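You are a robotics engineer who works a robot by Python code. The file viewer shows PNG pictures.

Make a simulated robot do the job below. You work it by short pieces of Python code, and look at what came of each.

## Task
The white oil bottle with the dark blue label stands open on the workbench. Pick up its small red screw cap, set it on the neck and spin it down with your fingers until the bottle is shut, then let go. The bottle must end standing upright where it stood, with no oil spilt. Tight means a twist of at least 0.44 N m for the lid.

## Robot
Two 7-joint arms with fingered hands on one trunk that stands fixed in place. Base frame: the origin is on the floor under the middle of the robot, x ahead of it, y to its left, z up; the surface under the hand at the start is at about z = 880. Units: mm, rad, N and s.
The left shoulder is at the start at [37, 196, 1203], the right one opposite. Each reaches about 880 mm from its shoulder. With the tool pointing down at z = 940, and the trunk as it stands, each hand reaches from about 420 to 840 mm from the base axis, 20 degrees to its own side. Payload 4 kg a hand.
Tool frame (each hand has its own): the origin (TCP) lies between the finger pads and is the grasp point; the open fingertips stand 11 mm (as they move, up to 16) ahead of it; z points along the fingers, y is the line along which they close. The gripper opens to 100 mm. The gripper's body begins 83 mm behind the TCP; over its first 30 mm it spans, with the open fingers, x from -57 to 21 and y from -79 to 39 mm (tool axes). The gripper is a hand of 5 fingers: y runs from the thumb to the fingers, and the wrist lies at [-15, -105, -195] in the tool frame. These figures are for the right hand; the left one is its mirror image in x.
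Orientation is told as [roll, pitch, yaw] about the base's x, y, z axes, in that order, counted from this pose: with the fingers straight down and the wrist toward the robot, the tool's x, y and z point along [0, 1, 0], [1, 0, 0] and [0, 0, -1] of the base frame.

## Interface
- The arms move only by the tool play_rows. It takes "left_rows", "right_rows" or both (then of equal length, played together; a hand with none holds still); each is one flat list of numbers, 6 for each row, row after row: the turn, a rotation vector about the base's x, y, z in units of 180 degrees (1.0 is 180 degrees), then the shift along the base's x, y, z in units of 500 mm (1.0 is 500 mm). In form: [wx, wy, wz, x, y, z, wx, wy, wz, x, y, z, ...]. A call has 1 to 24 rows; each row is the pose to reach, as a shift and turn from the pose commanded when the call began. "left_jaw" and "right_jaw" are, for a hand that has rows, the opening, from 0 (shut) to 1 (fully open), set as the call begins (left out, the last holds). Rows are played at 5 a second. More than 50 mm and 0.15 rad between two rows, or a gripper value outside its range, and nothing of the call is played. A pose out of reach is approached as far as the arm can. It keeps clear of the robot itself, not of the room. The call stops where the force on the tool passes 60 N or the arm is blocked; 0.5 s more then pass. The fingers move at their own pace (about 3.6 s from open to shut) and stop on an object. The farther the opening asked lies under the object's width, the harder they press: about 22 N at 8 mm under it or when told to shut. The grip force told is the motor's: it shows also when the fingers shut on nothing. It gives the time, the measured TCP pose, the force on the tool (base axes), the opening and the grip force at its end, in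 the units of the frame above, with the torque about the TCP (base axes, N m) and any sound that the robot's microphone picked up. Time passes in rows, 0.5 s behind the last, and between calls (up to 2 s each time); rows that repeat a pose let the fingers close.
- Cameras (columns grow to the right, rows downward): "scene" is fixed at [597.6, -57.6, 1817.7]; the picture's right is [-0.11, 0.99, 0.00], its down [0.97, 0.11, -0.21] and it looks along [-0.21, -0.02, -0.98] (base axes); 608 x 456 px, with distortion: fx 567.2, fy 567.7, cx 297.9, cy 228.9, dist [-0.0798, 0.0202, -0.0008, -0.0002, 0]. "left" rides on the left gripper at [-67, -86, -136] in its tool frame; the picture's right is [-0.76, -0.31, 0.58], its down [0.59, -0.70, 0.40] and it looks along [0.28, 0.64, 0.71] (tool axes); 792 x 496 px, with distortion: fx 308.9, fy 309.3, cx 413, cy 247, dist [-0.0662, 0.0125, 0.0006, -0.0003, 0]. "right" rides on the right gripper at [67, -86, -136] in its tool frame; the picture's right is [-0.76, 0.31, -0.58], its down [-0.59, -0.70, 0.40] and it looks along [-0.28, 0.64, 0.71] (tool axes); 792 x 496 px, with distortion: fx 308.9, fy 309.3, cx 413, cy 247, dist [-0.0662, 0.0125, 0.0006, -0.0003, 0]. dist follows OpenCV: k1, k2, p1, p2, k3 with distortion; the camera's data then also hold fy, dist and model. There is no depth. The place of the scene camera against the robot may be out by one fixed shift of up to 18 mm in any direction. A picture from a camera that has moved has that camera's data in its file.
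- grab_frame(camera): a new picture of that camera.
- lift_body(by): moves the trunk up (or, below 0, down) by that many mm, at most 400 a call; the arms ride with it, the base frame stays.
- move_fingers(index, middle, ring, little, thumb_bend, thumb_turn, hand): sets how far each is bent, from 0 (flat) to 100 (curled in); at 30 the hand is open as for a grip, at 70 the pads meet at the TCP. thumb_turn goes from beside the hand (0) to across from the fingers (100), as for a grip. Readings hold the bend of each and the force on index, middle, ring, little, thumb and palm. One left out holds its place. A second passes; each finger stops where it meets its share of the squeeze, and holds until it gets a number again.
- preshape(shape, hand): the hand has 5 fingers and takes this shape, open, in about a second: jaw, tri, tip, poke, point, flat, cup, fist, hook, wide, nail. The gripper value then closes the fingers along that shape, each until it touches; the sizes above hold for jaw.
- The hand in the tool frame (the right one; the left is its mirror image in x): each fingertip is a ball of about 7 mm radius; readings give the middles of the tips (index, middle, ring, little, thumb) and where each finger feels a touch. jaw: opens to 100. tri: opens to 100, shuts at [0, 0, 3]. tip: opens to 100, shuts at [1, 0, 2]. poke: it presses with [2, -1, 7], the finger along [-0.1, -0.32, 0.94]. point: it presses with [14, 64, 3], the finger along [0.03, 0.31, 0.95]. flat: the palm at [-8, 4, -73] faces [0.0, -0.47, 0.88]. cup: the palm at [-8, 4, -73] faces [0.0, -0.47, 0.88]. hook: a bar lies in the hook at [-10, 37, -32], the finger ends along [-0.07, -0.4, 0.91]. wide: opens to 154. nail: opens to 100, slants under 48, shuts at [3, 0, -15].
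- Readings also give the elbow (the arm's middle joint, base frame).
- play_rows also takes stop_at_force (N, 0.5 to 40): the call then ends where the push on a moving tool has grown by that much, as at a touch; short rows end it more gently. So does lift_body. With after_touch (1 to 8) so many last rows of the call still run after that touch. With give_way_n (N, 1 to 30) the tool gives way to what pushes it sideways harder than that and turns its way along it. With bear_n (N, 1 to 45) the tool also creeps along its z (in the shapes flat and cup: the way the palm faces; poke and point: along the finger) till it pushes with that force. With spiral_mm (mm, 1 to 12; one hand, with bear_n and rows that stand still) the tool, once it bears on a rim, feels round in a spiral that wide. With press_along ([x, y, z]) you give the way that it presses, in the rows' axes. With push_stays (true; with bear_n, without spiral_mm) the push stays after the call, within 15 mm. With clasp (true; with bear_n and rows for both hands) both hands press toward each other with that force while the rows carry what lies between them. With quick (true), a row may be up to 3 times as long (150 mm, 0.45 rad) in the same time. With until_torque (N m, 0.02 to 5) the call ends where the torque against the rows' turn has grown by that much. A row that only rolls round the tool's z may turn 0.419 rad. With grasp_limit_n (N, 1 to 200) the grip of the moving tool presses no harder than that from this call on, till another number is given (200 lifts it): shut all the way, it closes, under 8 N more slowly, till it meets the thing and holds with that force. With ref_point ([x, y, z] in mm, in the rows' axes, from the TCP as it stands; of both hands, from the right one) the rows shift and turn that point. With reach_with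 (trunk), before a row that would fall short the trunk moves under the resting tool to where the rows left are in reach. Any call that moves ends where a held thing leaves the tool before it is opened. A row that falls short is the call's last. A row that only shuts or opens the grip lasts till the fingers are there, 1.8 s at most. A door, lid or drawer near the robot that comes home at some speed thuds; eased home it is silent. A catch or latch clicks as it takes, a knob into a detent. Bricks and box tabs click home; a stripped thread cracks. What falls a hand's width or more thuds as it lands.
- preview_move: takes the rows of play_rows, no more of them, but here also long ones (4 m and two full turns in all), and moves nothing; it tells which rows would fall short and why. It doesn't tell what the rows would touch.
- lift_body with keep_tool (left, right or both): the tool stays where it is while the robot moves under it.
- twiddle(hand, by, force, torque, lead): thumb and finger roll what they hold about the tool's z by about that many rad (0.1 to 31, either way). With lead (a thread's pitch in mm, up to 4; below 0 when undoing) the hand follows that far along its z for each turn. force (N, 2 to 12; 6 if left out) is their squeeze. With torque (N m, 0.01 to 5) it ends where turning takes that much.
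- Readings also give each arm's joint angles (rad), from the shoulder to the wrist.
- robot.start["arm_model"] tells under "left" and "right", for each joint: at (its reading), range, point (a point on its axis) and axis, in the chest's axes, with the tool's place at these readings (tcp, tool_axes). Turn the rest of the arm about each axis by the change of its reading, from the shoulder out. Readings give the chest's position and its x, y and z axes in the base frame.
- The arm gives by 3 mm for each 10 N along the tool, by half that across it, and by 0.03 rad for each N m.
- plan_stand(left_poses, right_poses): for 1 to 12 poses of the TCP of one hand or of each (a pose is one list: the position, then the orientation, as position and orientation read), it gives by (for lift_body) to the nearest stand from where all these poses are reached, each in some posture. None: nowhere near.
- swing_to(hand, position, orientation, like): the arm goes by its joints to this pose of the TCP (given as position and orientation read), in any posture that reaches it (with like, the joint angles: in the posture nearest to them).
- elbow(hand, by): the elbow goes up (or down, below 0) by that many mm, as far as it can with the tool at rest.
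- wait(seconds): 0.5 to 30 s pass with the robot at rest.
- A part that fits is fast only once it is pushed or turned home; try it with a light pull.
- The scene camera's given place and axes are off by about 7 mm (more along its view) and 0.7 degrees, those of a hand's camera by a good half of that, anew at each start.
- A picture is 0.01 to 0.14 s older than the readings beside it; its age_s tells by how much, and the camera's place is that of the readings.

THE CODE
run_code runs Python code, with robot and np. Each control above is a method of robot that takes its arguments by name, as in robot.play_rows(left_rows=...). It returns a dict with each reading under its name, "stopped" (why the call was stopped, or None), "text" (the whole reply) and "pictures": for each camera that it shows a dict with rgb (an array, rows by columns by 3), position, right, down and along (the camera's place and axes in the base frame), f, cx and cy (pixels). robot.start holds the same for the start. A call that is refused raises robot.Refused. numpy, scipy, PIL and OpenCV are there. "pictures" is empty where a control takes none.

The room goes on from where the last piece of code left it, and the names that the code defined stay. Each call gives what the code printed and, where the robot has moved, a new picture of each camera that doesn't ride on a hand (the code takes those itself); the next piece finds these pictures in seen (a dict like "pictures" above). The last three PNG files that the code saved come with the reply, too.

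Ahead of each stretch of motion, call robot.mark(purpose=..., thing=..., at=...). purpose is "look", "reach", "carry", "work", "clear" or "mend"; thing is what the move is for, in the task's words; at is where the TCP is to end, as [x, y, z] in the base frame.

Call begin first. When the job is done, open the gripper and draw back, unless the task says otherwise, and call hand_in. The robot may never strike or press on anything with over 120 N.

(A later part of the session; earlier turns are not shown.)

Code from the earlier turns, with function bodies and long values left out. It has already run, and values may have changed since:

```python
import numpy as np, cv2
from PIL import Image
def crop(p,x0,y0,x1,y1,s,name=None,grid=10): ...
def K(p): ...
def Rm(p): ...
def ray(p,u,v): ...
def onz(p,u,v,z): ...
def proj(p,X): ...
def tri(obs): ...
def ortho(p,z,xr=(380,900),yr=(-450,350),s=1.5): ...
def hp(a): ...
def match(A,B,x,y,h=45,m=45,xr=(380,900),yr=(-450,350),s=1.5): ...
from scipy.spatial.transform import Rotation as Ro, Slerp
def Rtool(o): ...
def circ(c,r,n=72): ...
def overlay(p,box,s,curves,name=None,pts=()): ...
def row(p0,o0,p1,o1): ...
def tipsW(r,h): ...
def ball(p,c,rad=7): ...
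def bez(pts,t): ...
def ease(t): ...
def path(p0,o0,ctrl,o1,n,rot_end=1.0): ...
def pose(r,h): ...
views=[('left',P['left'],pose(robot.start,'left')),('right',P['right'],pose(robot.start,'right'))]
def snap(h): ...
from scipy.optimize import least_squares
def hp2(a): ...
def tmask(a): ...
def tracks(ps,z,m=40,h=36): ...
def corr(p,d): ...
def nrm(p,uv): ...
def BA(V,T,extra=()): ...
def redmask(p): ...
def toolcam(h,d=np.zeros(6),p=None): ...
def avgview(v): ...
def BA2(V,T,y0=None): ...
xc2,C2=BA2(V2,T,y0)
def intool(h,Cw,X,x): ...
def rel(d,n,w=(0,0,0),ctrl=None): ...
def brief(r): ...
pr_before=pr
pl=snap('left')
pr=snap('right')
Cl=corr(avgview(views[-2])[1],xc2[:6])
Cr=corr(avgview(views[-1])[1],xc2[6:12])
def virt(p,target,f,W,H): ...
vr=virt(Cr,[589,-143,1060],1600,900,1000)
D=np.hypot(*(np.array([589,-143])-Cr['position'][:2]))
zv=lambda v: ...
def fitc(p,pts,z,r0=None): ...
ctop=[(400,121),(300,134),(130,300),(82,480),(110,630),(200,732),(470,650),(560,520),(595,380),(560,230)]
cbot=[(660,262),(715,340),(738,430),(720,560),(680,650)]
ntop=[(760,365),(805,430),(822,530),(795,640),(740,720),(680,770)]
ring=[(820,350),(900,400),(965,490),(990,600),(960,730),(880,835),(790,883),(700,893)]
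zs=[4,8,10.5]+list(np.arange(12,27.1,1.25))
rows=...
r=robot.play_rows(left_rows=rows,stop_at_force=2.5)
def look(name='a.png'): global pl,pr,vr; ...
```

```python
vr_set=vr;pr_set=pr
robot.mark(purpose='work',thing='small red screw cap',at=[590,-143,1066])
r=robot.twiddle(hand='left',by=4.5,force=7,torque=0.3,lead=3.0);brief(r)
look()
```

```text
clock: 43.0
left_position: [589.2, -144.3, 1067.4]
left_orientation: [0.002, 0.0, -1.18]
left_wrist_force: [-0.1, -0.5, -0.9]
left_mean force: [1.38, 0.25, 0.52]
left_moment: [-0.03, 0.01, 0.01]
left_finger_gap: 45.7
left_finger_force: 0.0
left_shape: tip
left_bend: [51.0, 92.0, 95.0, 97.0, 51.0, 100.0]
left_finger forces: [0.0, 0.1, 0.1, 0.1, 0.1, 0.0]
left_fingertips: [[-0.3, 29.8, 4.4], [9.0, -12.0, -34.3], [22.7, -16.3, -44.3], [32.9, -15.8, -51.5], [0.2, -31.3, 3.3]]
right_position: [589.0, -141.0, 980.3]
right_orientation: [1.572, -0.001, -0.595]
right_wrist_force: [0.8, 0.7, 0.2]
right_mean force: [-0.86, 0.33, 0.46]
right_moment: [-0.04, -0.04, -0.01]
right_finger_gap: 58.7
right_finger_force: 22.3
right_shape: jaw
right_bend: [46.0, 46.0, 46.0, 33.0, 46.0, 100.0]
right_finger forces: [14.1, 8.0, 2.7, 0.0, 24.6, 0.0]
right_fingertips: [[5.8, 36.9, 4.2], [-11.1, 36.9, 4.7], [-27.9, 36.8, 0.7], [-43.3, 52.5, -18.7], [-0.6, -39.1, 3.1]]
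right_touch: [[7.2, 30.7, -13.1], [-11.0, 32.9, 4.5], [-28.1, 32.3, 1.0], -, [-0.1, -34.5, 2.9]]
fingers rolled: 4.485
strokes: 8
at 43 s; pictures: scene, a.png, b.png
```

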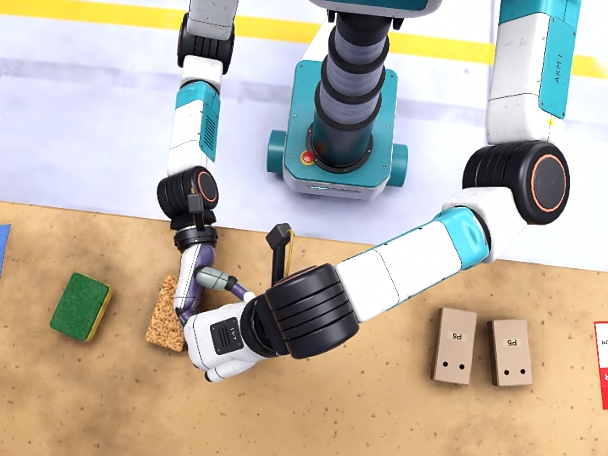

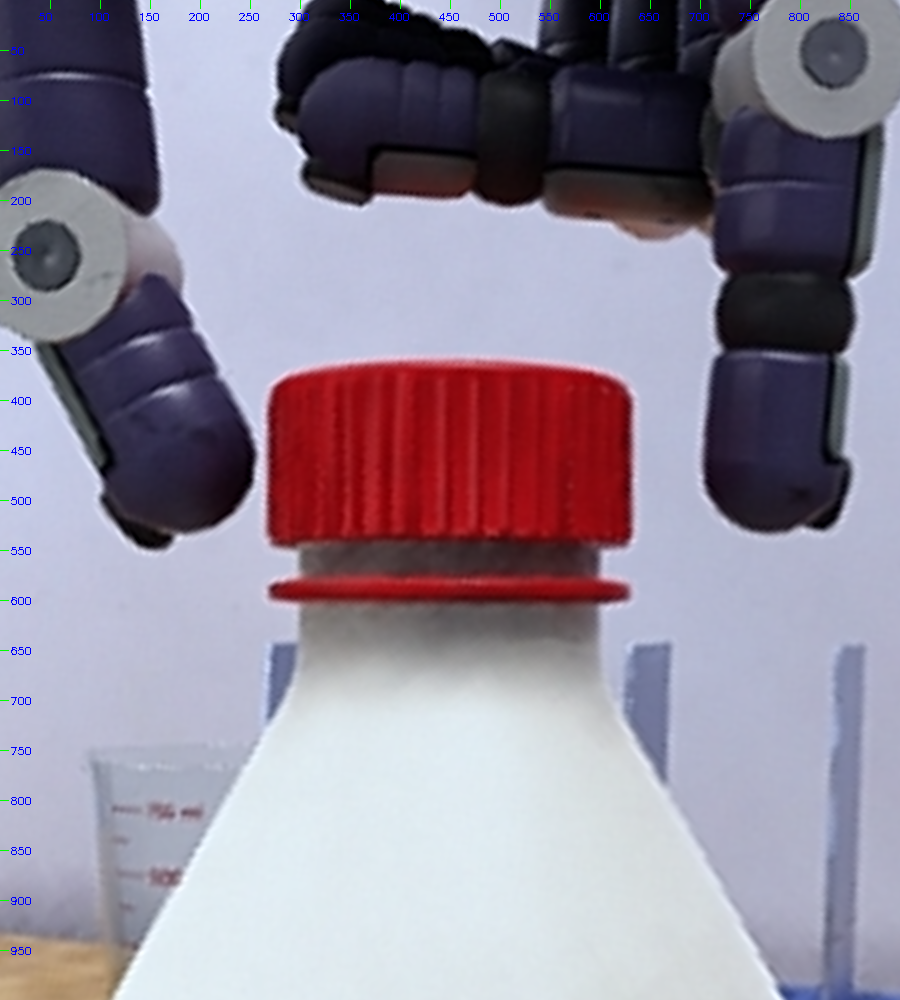

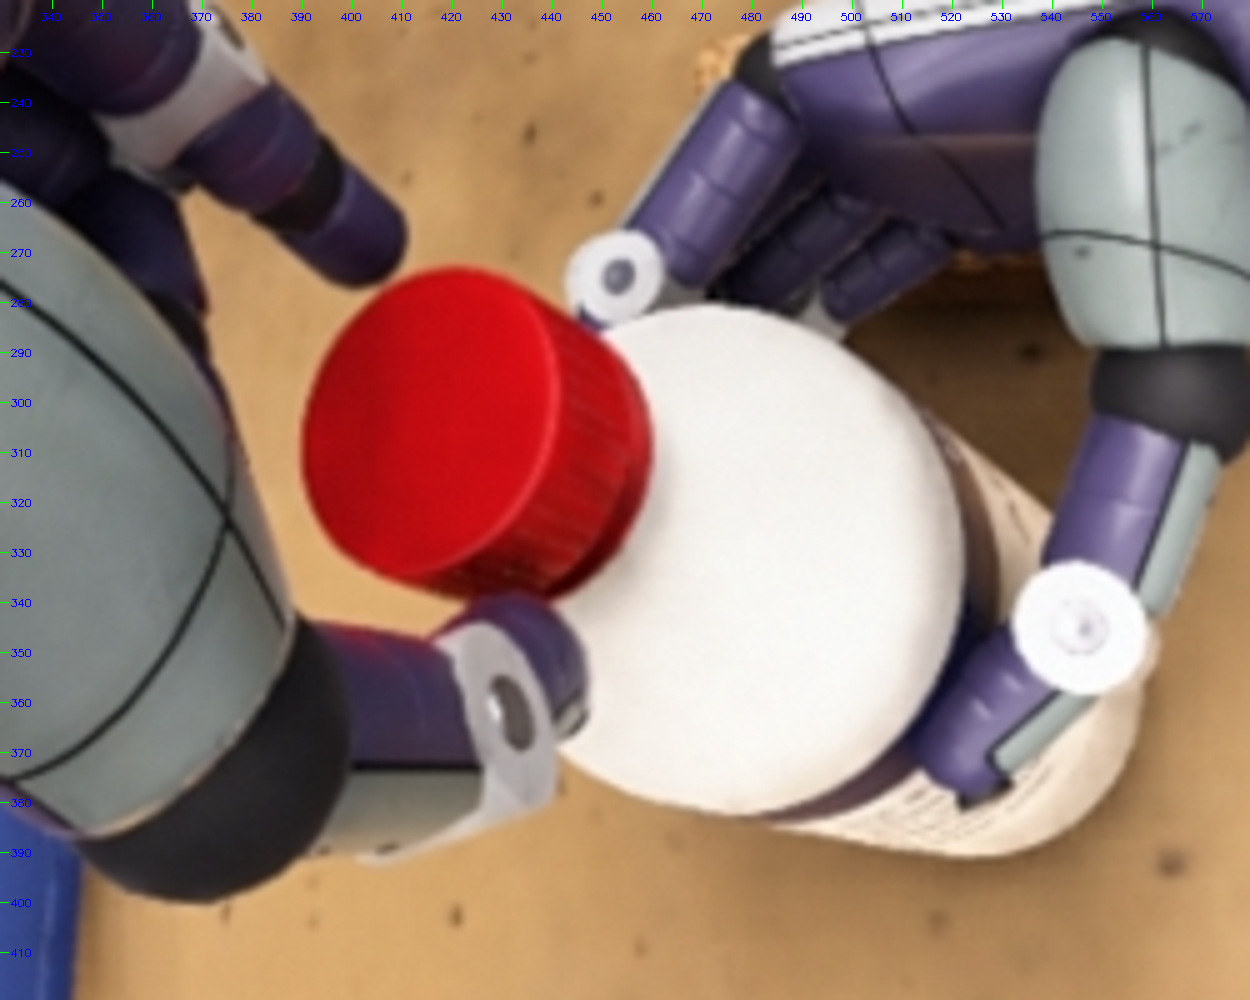

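```python
RtL=Rtool(r['left_orientation']);d=RtL@np.array([-1.9,-2.7,0]);d[2]=0
r=robot.play_rows(left_rows=rel(d,3,w=(0,0,0.58)),grasp_limit_n=200);print(r['left_position'],r['left_orientation'],r['left_finger_gap'],r['left_finger forces'],r['stopped'])
r=robot.twiddle(hand='left',by=7,force=10,torque=0.55,lead=3.5);brief(r)
look()
Image.fromarray(np.hstack([crop(pr_before,240,160,600,460,2,None,50),crop(pr,240,160,600,460,2,None,50)])).save('c.png')
```

```text
[586.9, -139.6, 1068.5] [-0.002, 0.0, -0.603] 45.8 [0.1, 0.0, 0.0, 0.0, 0.0, 0.0] None
clock: 78.1
left_position: [587.6, -133.5, 1072.1]
left_orientation: [0.001, -0.01, 0.149]
left_wrist_force: [0.3, 1.2, -1.0]
left_mean force: [-0.34, 3.29, 0.09]
left_moment: [-0.04, 0.02, 0.0]
left_finger_gap: 0.0
left_finger_force: 10.1
left_shape: tip
left_bend: [73.0, 100.0, 100.0, 100.0, 69.0, 100.0]
left_finger forces: [0.0, 0.1, 0.0, 0.0, 0.0, 0.1]
left_fingertips: [[-3.8, -0.7, -1.2], [8.9, -15.1, -49.5], [22.4, -19.1, -54.7], [32.1, -17.0, -63.4], [3.7, -6.8, 0.6]]
right_position: [588.5, -142.1, 982.6]
right_orientation: [1.585, 0.001, -0.597]
right_wrist_force: [0.1, 0.6, 2.0]
right_mean force: [0.89, -3.58, 2.62]
right_moment: [0.12, -0.05, 0.01]
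right_finger_gap: 58.8
right_finger_force: 22.0
right_shape: jaw
right_bend: [46.0, 46.0, 46.0, 33.0, 46.0, 99.0]
right_finger forces: [14.2, 8.4, 2.7, 0.0, 25.6, 0.1]
right_fingertips: [[6.5, 36.8, 4.3], [-11.1, 36.9, 4.7], [-26.7, 37.2, 1.4], [-43.3, 52.5, -18.7], [1.3, -38.9, 2.9]]
right_touch: [[7.3, 33.5, 0.2], [-11.3, 33.0, 3.0], [-26.0, 32.8, 1.1], -, [1.2, -35.4, 2.8]]
fingers rolled: 4.067
strokes: 6
stopped: the grip shut on nothing
at 78 s; pictures: scene, a.png, b.png, c.png
```

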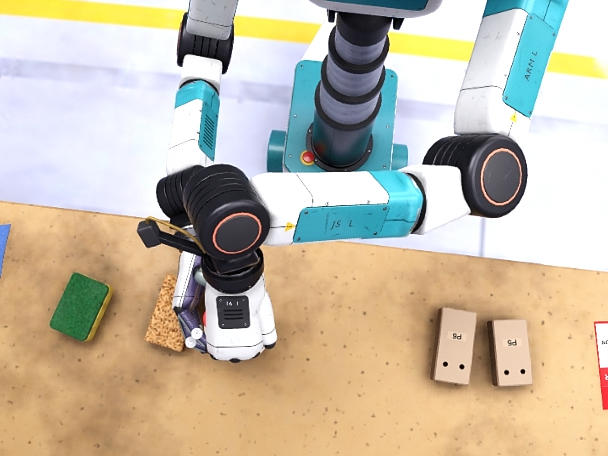

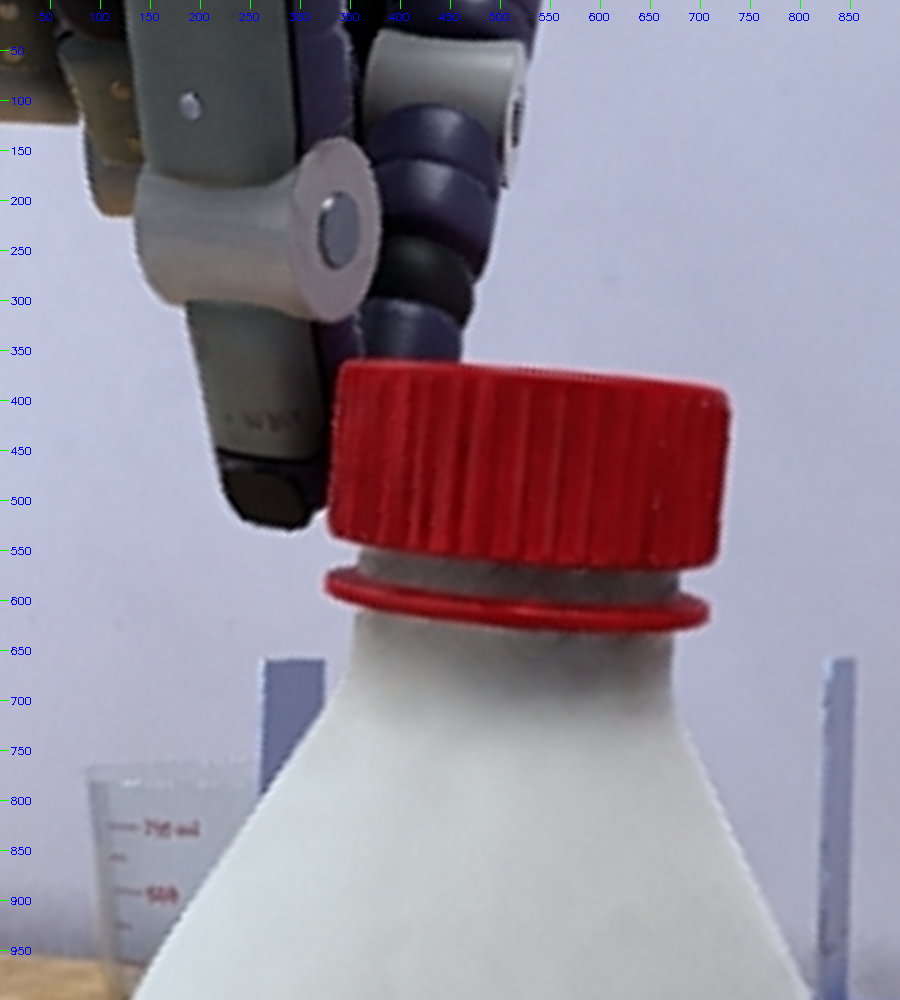

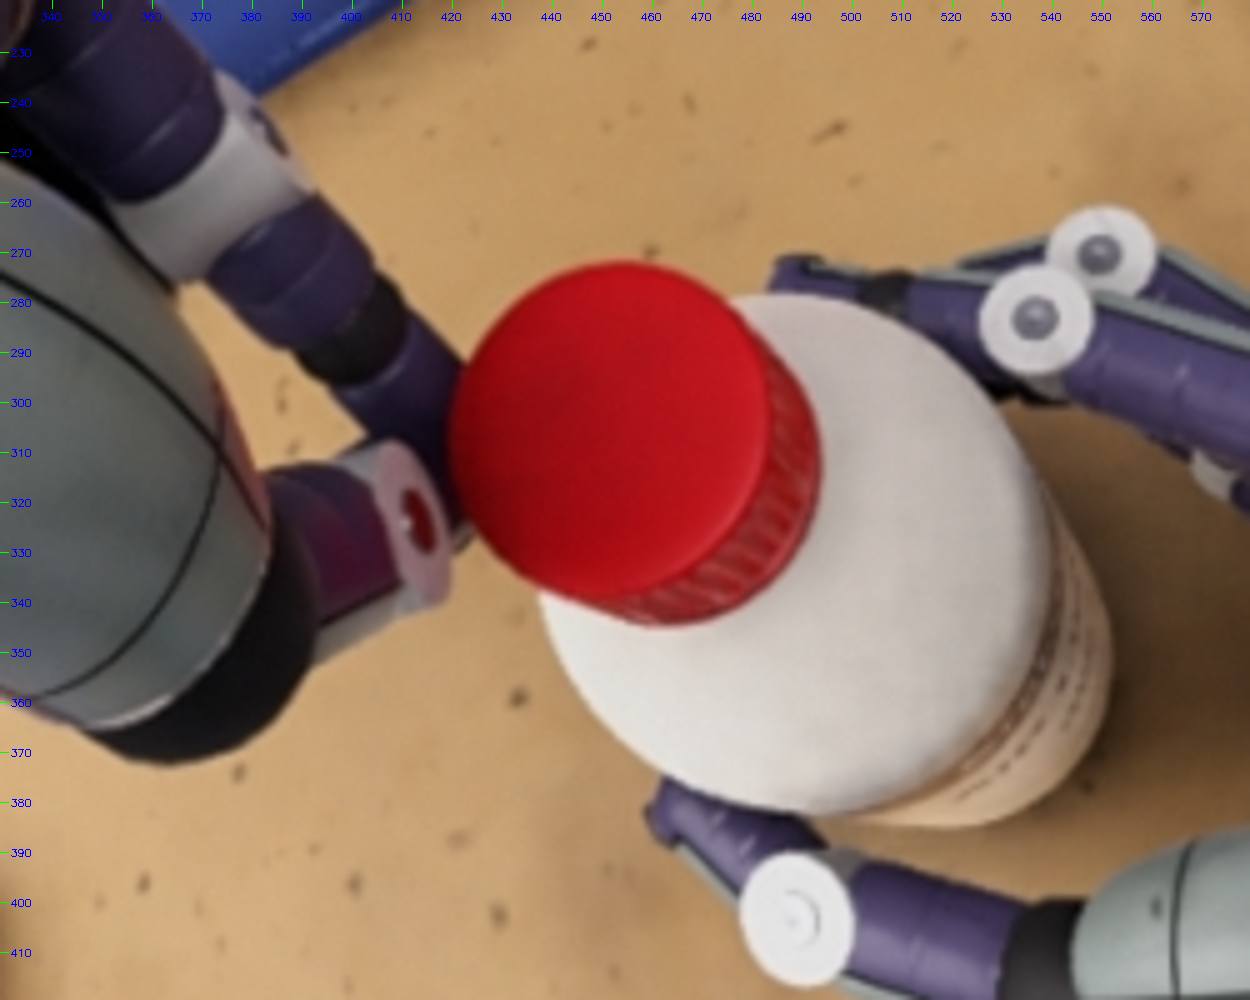

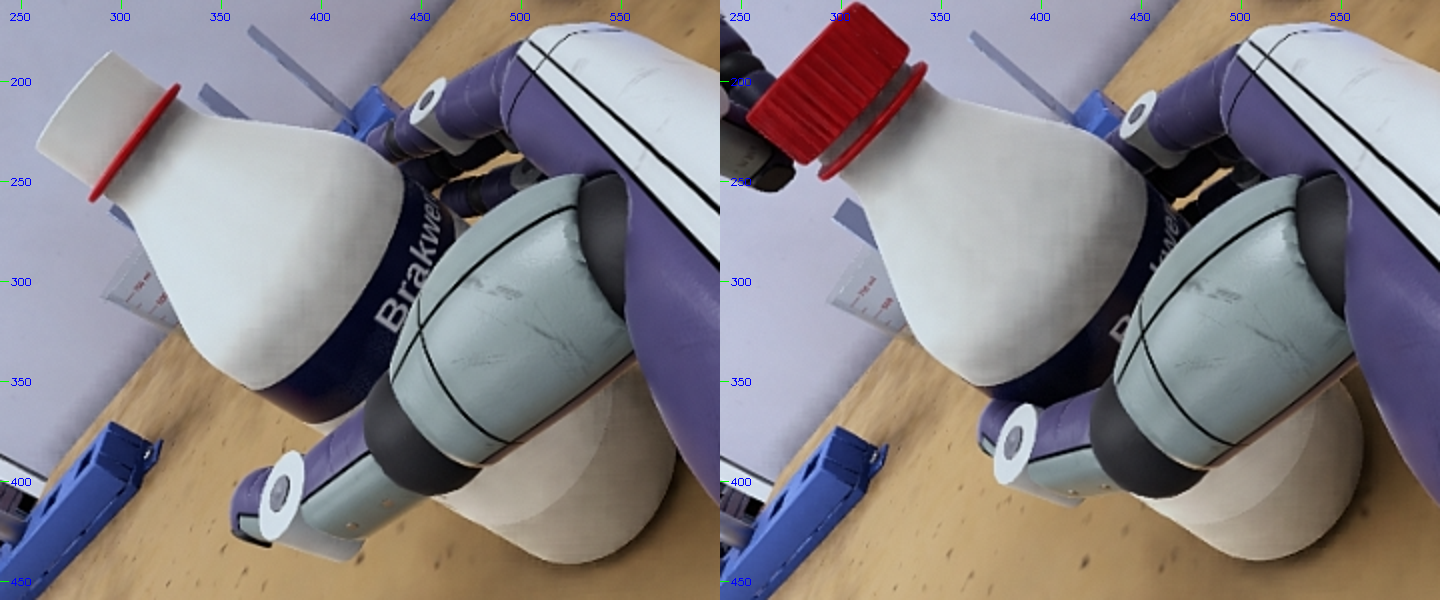

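```python
Cl2=corr(avgview(views[-2])[1],xc2[:6]);Cr2=corr(avgview(views[-1])[1],xc2[6:12])
print(r['left_joint angles'],r['right_joint angles'],r['chest position'])
crop(pr,230,140,600,460,4,'a.png');crop(pl,380,240,600,420,6,'b.png')
v2=virt(Cr2,[589,-143,990],700,800,1100);crop(v2,0,0,800,1100,1,'c.png',50)
# cap top centre
d=Rm(vr).T@np.array([(537-vr['cx'])/1600,(383-vr['cy'])/1600,1]);uv=proj(Cr,Cr['position']+150*d)[0];print(uv)
print(tri([(Cr2,*uv),(Cl2,451.5,305.5)]))
```

```text
[1.398, -0.094, -1.065, 1.34, 0.515, -1.84, 1.194] [0.12, 0.251, -0.051, 1.922, 0.745, -0.419, 1.145] [16.0, 0.2, 1204.0]
[281.8562 189.0944]
(array([ 576.7628, -157.7502, 1071.7329]), [array([-1.7,  1.4]), array([ 1.4, -1.2])])
at 78 s; pictures: a.png, b.png, c.png
```

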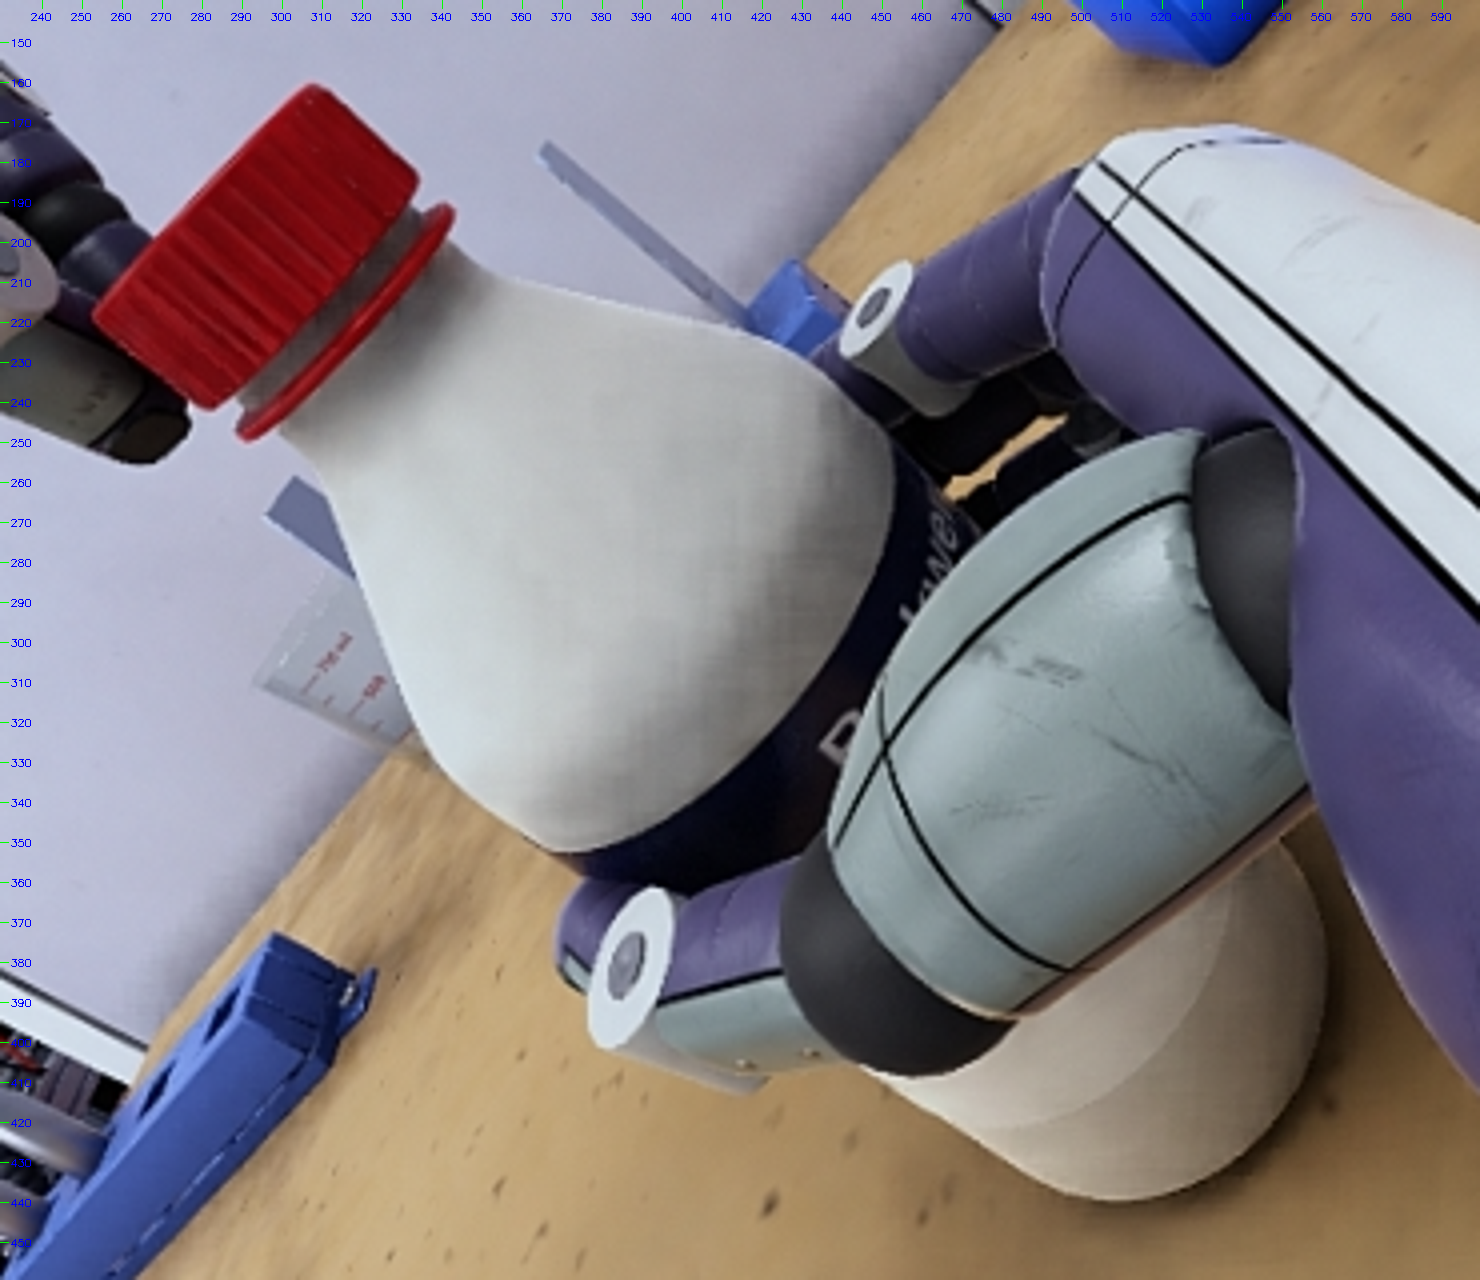

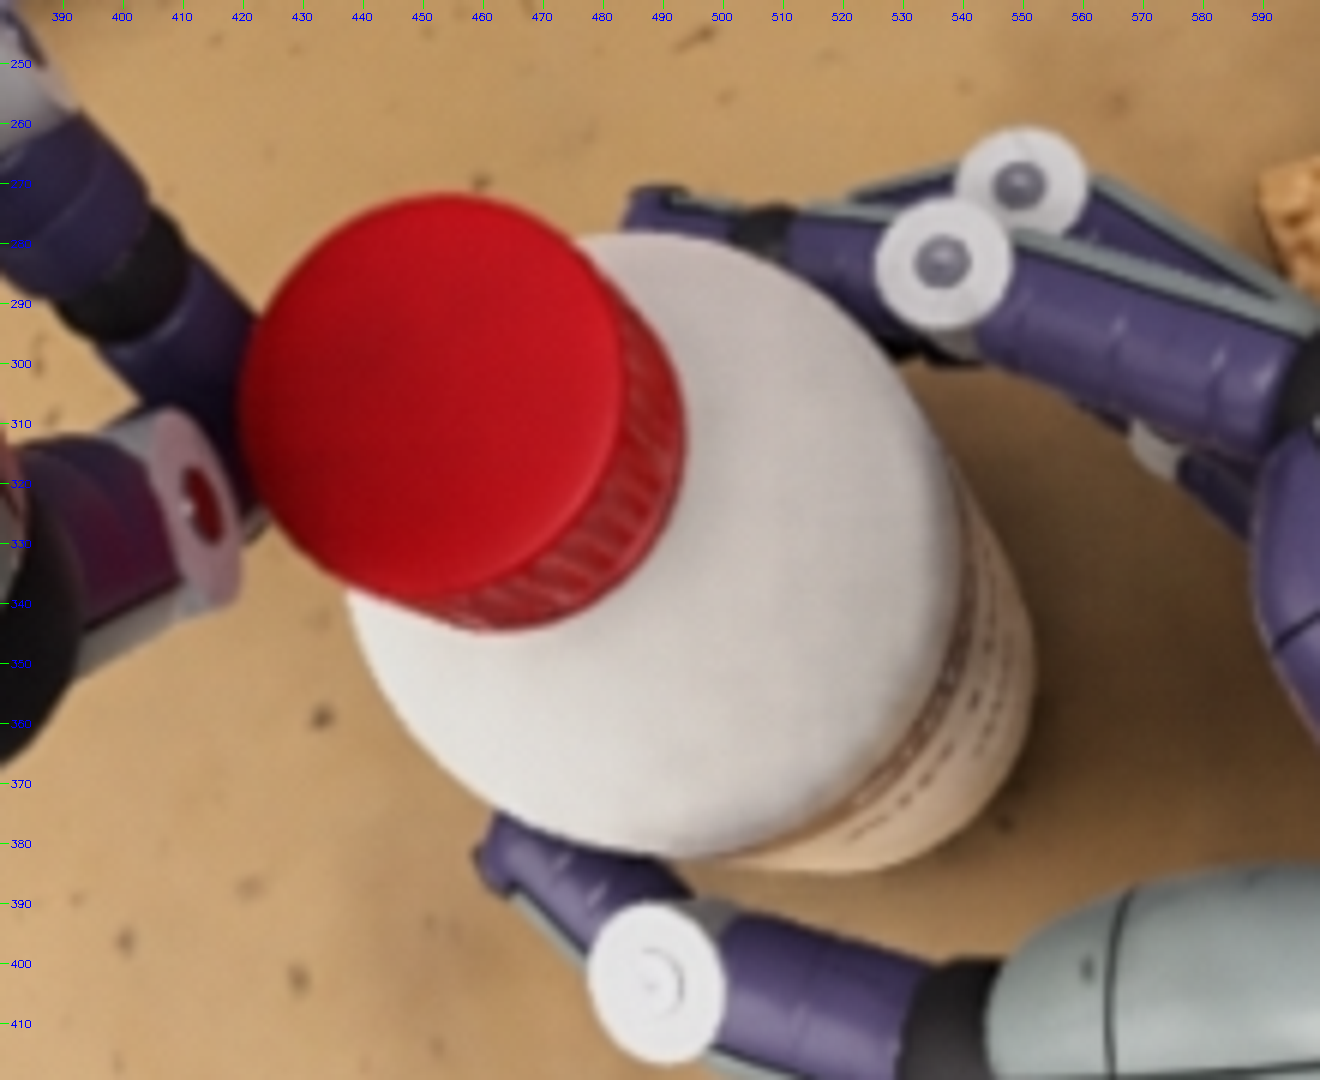

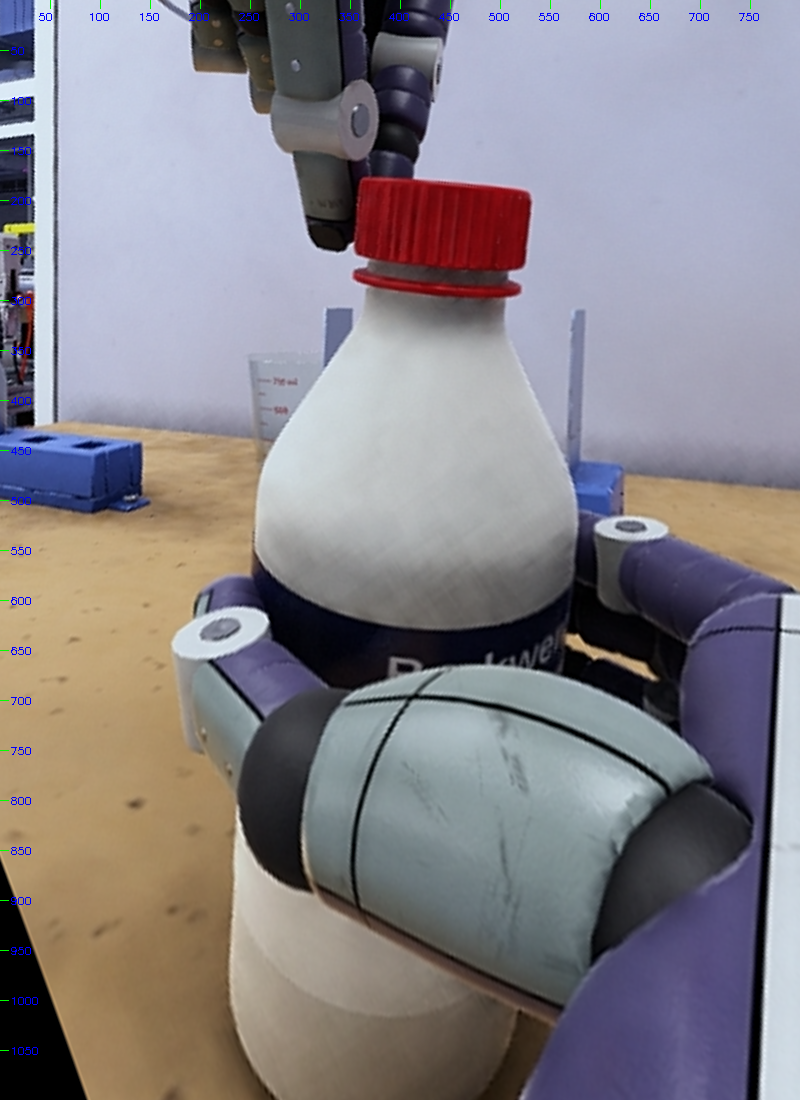

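```python
pr_up=views[-3][1];print(views[-3][0])
crop(pr_up,230,140,600,460,4,'a.png');
```

```text
right
at 78 s; pictures: a.png
```

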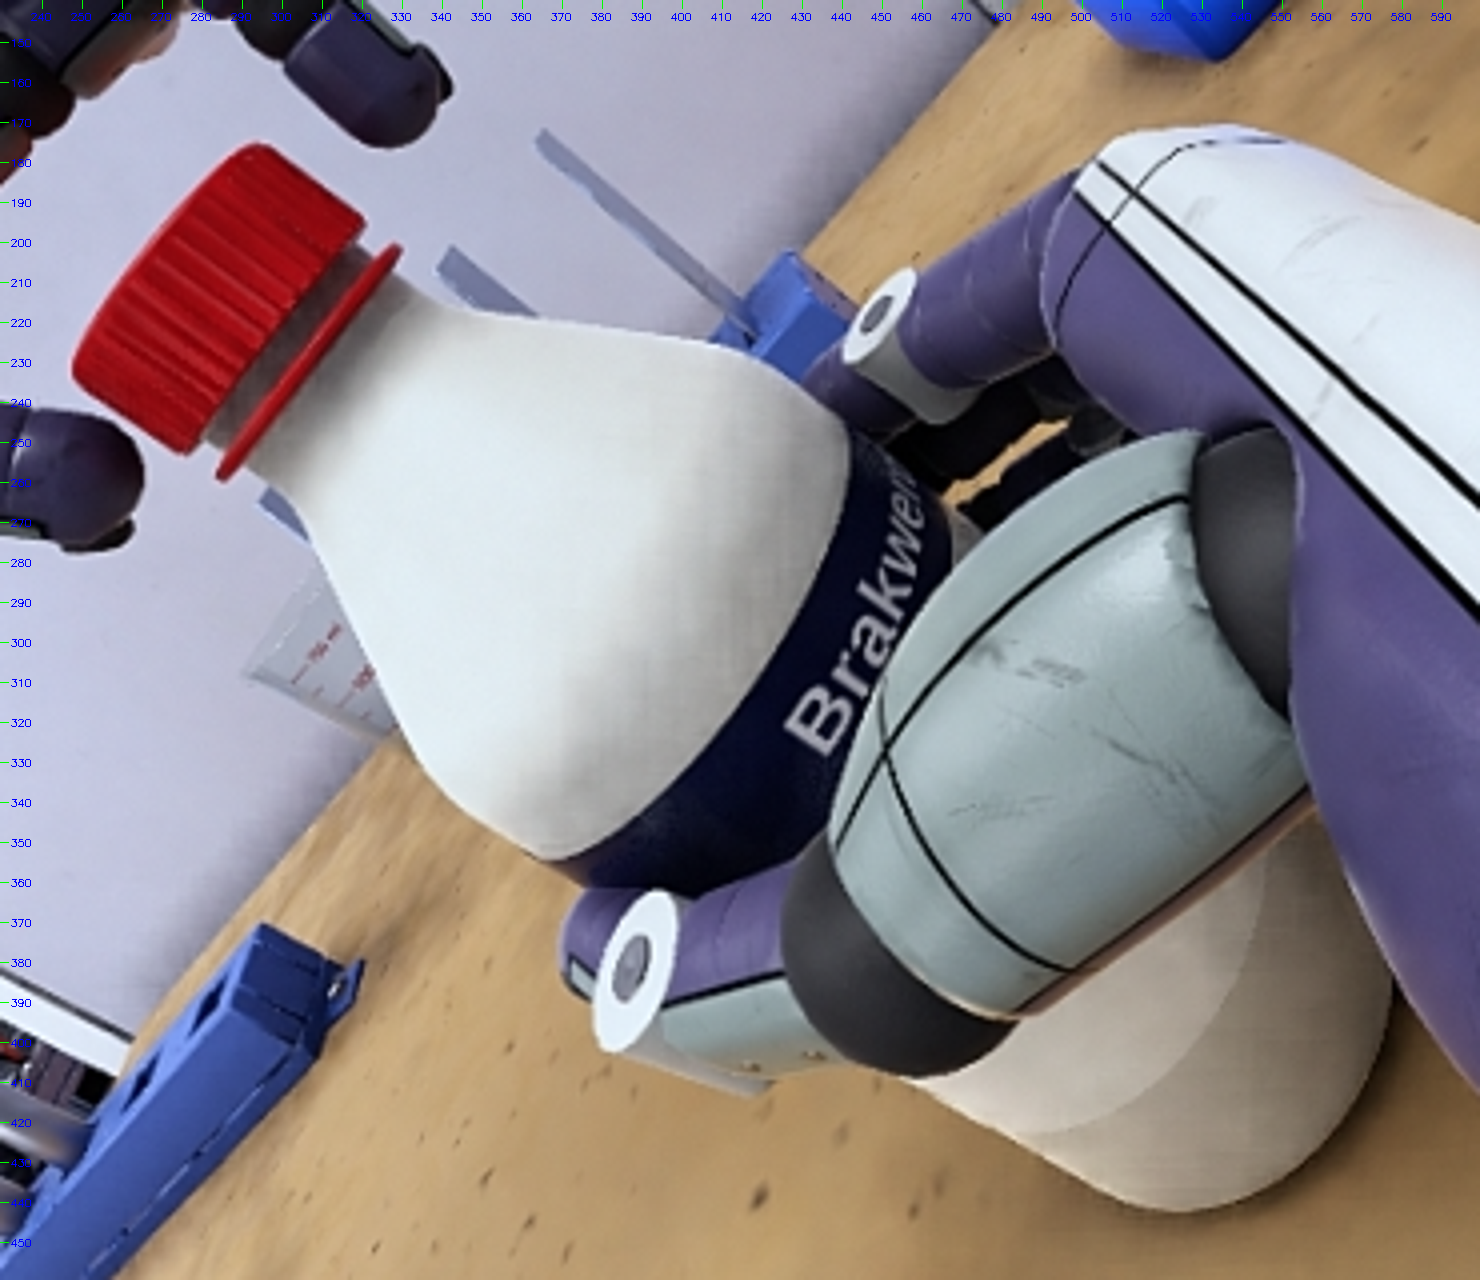

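```python
Cup=corr(avgview(views[-3])[1],xc2[6:12])
f4=lambda L_:np.array([[230+a/4-0.5,140+b/4-0.5] for a,b in L_])
up={'ring':f4([(221,479),(400,246),(310,362)]),'lt':f4([(555,860),(625,828),(700,755),(785,643),(835,540),(849,450)]),'lb':f4([(1040,1131),(1120,1104),(1200,1030),(1250,950),(1265,870)]),'b':f4([(1120,1194),(1185,1212),(1270,1185),(1345,1115),(1388,1020)])}
tl_={'ring':f4([(242,438),(450,205),(360,336)]),'lt':f4([(565,852),(660,827),(745,762),(830,655),(880,550),(894,460)]),'lb':f4([(985,1127),(1070,1106),(1150,1048),(1210,970),(1232,890)]),'b':f4([(1050,1183),(1120,1201),(1210,1172),(1290,1095),(1325,990),(1310,880)])}
def cdist(cam,uv,base,tilt,h,rad):
    Rb=Ro.from_rotvec([tilt[0],tilt[1],0]).as_matrix();q=proj(cam,base+circ((0,0,h),rad,400)@Rb.T)
    a=q[:-1];b=q[1:]-a;t=np.clip(((uv[:,None]-a)*b).sum(-1)/(b*b).sum(-1),0,1);return np.linalg.norm(a+t[...,None]*b-uv[:,None],axis=-1).min(1)
def rs(x):
    hs=dict(zip(['ring','lt','lb','b'],[x[2],x[3],x[4],1.5]));rr=dict(ring=x[5],lt=35.6,lb=35.6,b=x[6])
    e=[cdist(Cup,up[k],np.array([x[0],x[1],879.5]),(0,0),hs[k],rr[k]) for k in up]+[cdist(Cr2,tl_[k],x[7:10],x[10:12],hs[k],rr[k]) for k in up]
    return np.concatenate(e)
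s=least_squares(rs,[587.5,-143.5,171.5,112,22,17.9,35,593,-136,883,0.11,-0.08],x_scale=[1]*10+[.01,.01]);print(s.x,np.abs(s.fun).max(),np.degrees(np.linalg.norm(s.x[10:])))
print(avgview(views[-3])[1]['position'],avgview(views[-1])[1]['position'])
```

```text
[ 590.0327 -142.1521  171.4554  112.7983   32.4608   18.5799   35.2588  598.2257 -132.3287  882.7772    0.1272   -0.0913] 0.9662757868963466 8.96998217627201
[ 441.5995 -205.636  1047.2005] [ 440.4555 -207.7537 1047.7624]
at 78 s; pictures: none, as the robot has not moved
```

```python
dL=np.array([0,-9,30.]);
lrows=rel(dL,6,ctrl=[[1,8,15],[0,4,30]]);lrows+=lrows[-6:]*4
rrows=[0.]*18+rel([0.5,1.5,-1.0],7,w=(-0.116,0.084,0),ctrl=[[0,0,4],[0.5,1.5,3]])
pv=robot.preview_move(left_rows=lrows,right_rows=rrows);print(pv['text'])
if 'every row is in reach' in pv['text']:
    robot.mark(purpose='mend',thing='white oil bottle',at=[589.5,-140,979])
    r=robot.play_rows(left_rows=lrows,right_rows=rrows);brief(r)
    r=robot.preshape(shape='tri',hand='left');brief(r)
def look():
    global pl,pr,vr,Cl,Cr
    pl=snap('left');pr=snap('right')
    Cl=corr(avgview(views[-2])[1],xc2[:6]);Cr=corr(avgview(views[-1])[1],xc2[6:12])
    vr=virt(Cr,[589,-143,1060],1600,900,1000)
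    crop(vr,0,0,900,1000,1,'a.png',50);crop(pl,330,220,580,420,5,'b.png');crop(pr,230,140,600,460,4,'c.png')
look()
```

```text
every row is in reach
left fingertips at the last pose, as now bent (base frame): [[589.0, -148.0, 1101.0], [573.0, -136.0, 1140.0], [566.0, -123.0, 1145.0], [565.0, -113.0, 1152.0], [579.0, -140.0, 1099.0]]
right fingertips at the last pose, as now bent (base frame): [[621.0, -158.0, 987.0], [620.0, -160.0, 970.0], [618.0, -165.0, 954.0], [617.0, -192.0, 941.0], [558.0, -117.0, 982.0]]
clock: 82.8
left_position: [586.6, -141.3, 1099.8]
left_orientation: [0.001, -0.01, 0.149]
left_wrist_force: [-0.6, -0.7, -0.2]
left_moment: [-0.06, 0.0, 0.01]
left_finger_gap: 0.0
left_finger_force: 3.2
left_shape: tip
left_bend: [73.0, 95.0, 95.0, 98.0, 70.0, 100.0]
left_finger forces: [0.0, 0.0, 0.0, 0.1, 0.0, 0.0]
left_fingertips: [[-4.1, 1.1, -0.3], [7.6, -13.4, -37.7], [22.4, -16.6, -44.3], [33.8, -17.8, -52.2], [2.6, -8.9, 2.6]]
right_position: [588.1, -141.8, 982.7]
right_orientation: [1.44, 0.01, -0.597]
right_wrist_force: [0.8, 0.8, -0.6]
right_moment: [0.03, -0.02, -0.02]
right_finger_gap: 58.9
right_finger_force: 22.3
right_shape: jaw
right_bend: [46.0, 45.0, 45.0, 33.0, 46.0, 100.0]
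right_finger forces: [15.2, 7.7, 2.7, 0.0, 25.4, 0.1]
right_fingertips: [[5.5, 36.8, 3.9], [-11.1, 37.7, 3.6], [-27.2, 39.7, 0.3], [-43.3, 52.5, -18.7], [-1.1, -39.2, 2.5]]
right_touch: [[5.7, 33.3, -0.3], [-10.4, 33.3, 3.7], [-26.7, 32.6, 1.0], -, [-1.1, -33.7, 2.4]]
left joints allow a turn about the tool's z of: [2.094, -0.873]
right joints allow a turn about the tool's z of: [2.443, -5.76]
clock: 83.8
left_position: [586.6, -141.3, 1099.8]
left_orientation: [0.001, -0.01, 0.149]
left_wrist_force: [-0.4, -0.3, -0.2]
left_moment: [0.0, 0.03, -0.03]
left_finger_gap: 96.1
left_finger_force: 0.0
left_shape: tri
left_bend: [34.0, 35.0, 94.0, 96.0, 30.0, 100.0]
left_finger forces: [0.1, 0.0, 0.1, 0.0, 0.1, 0.0]
left_fingertips: [[-8.9, 52.1, 0.7], [8.4, 49.4, 4.9], [23.9, -16.9, -41.4], [33.2, -15.9, -49.2], [2.7, -55.8, 4.1]]
right_position: [588.0, -141.7, 982.3]
right_orientation: [1.44, 0.01, -0.597]
right_wrist_force: [-0.3, 0.2, -2.6]
right_moment: [0.0, -0.05, -0.06]
right_finger_gap: 58.8
right_finger_force: 21.9
right_shape: jaw
right_bend: [46.0, 46.0, 45.0, 33.0, 46.0, 100.0]
right_finger forces: [15.1, 7.4, 2.7, 0.0, 25.0, 0.1]
right_fingertips: [[5.5, 36.8, 3.9], [-11.1, 37.7, 3.6], [-28.1, 38.0, 1.9], [-43.3, 52.5, -18.7], [-1.1, -39.2, 2.5]]
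right_touch: [[6.5, 32.7, -0.1], [-10.6, 33.7, 1.9], [-27.3, 33.8, 0.9], -, [-1.1, -34.2, 3.0]]
at 84 s; pictures: scene, a.png, b.png, c.png
```

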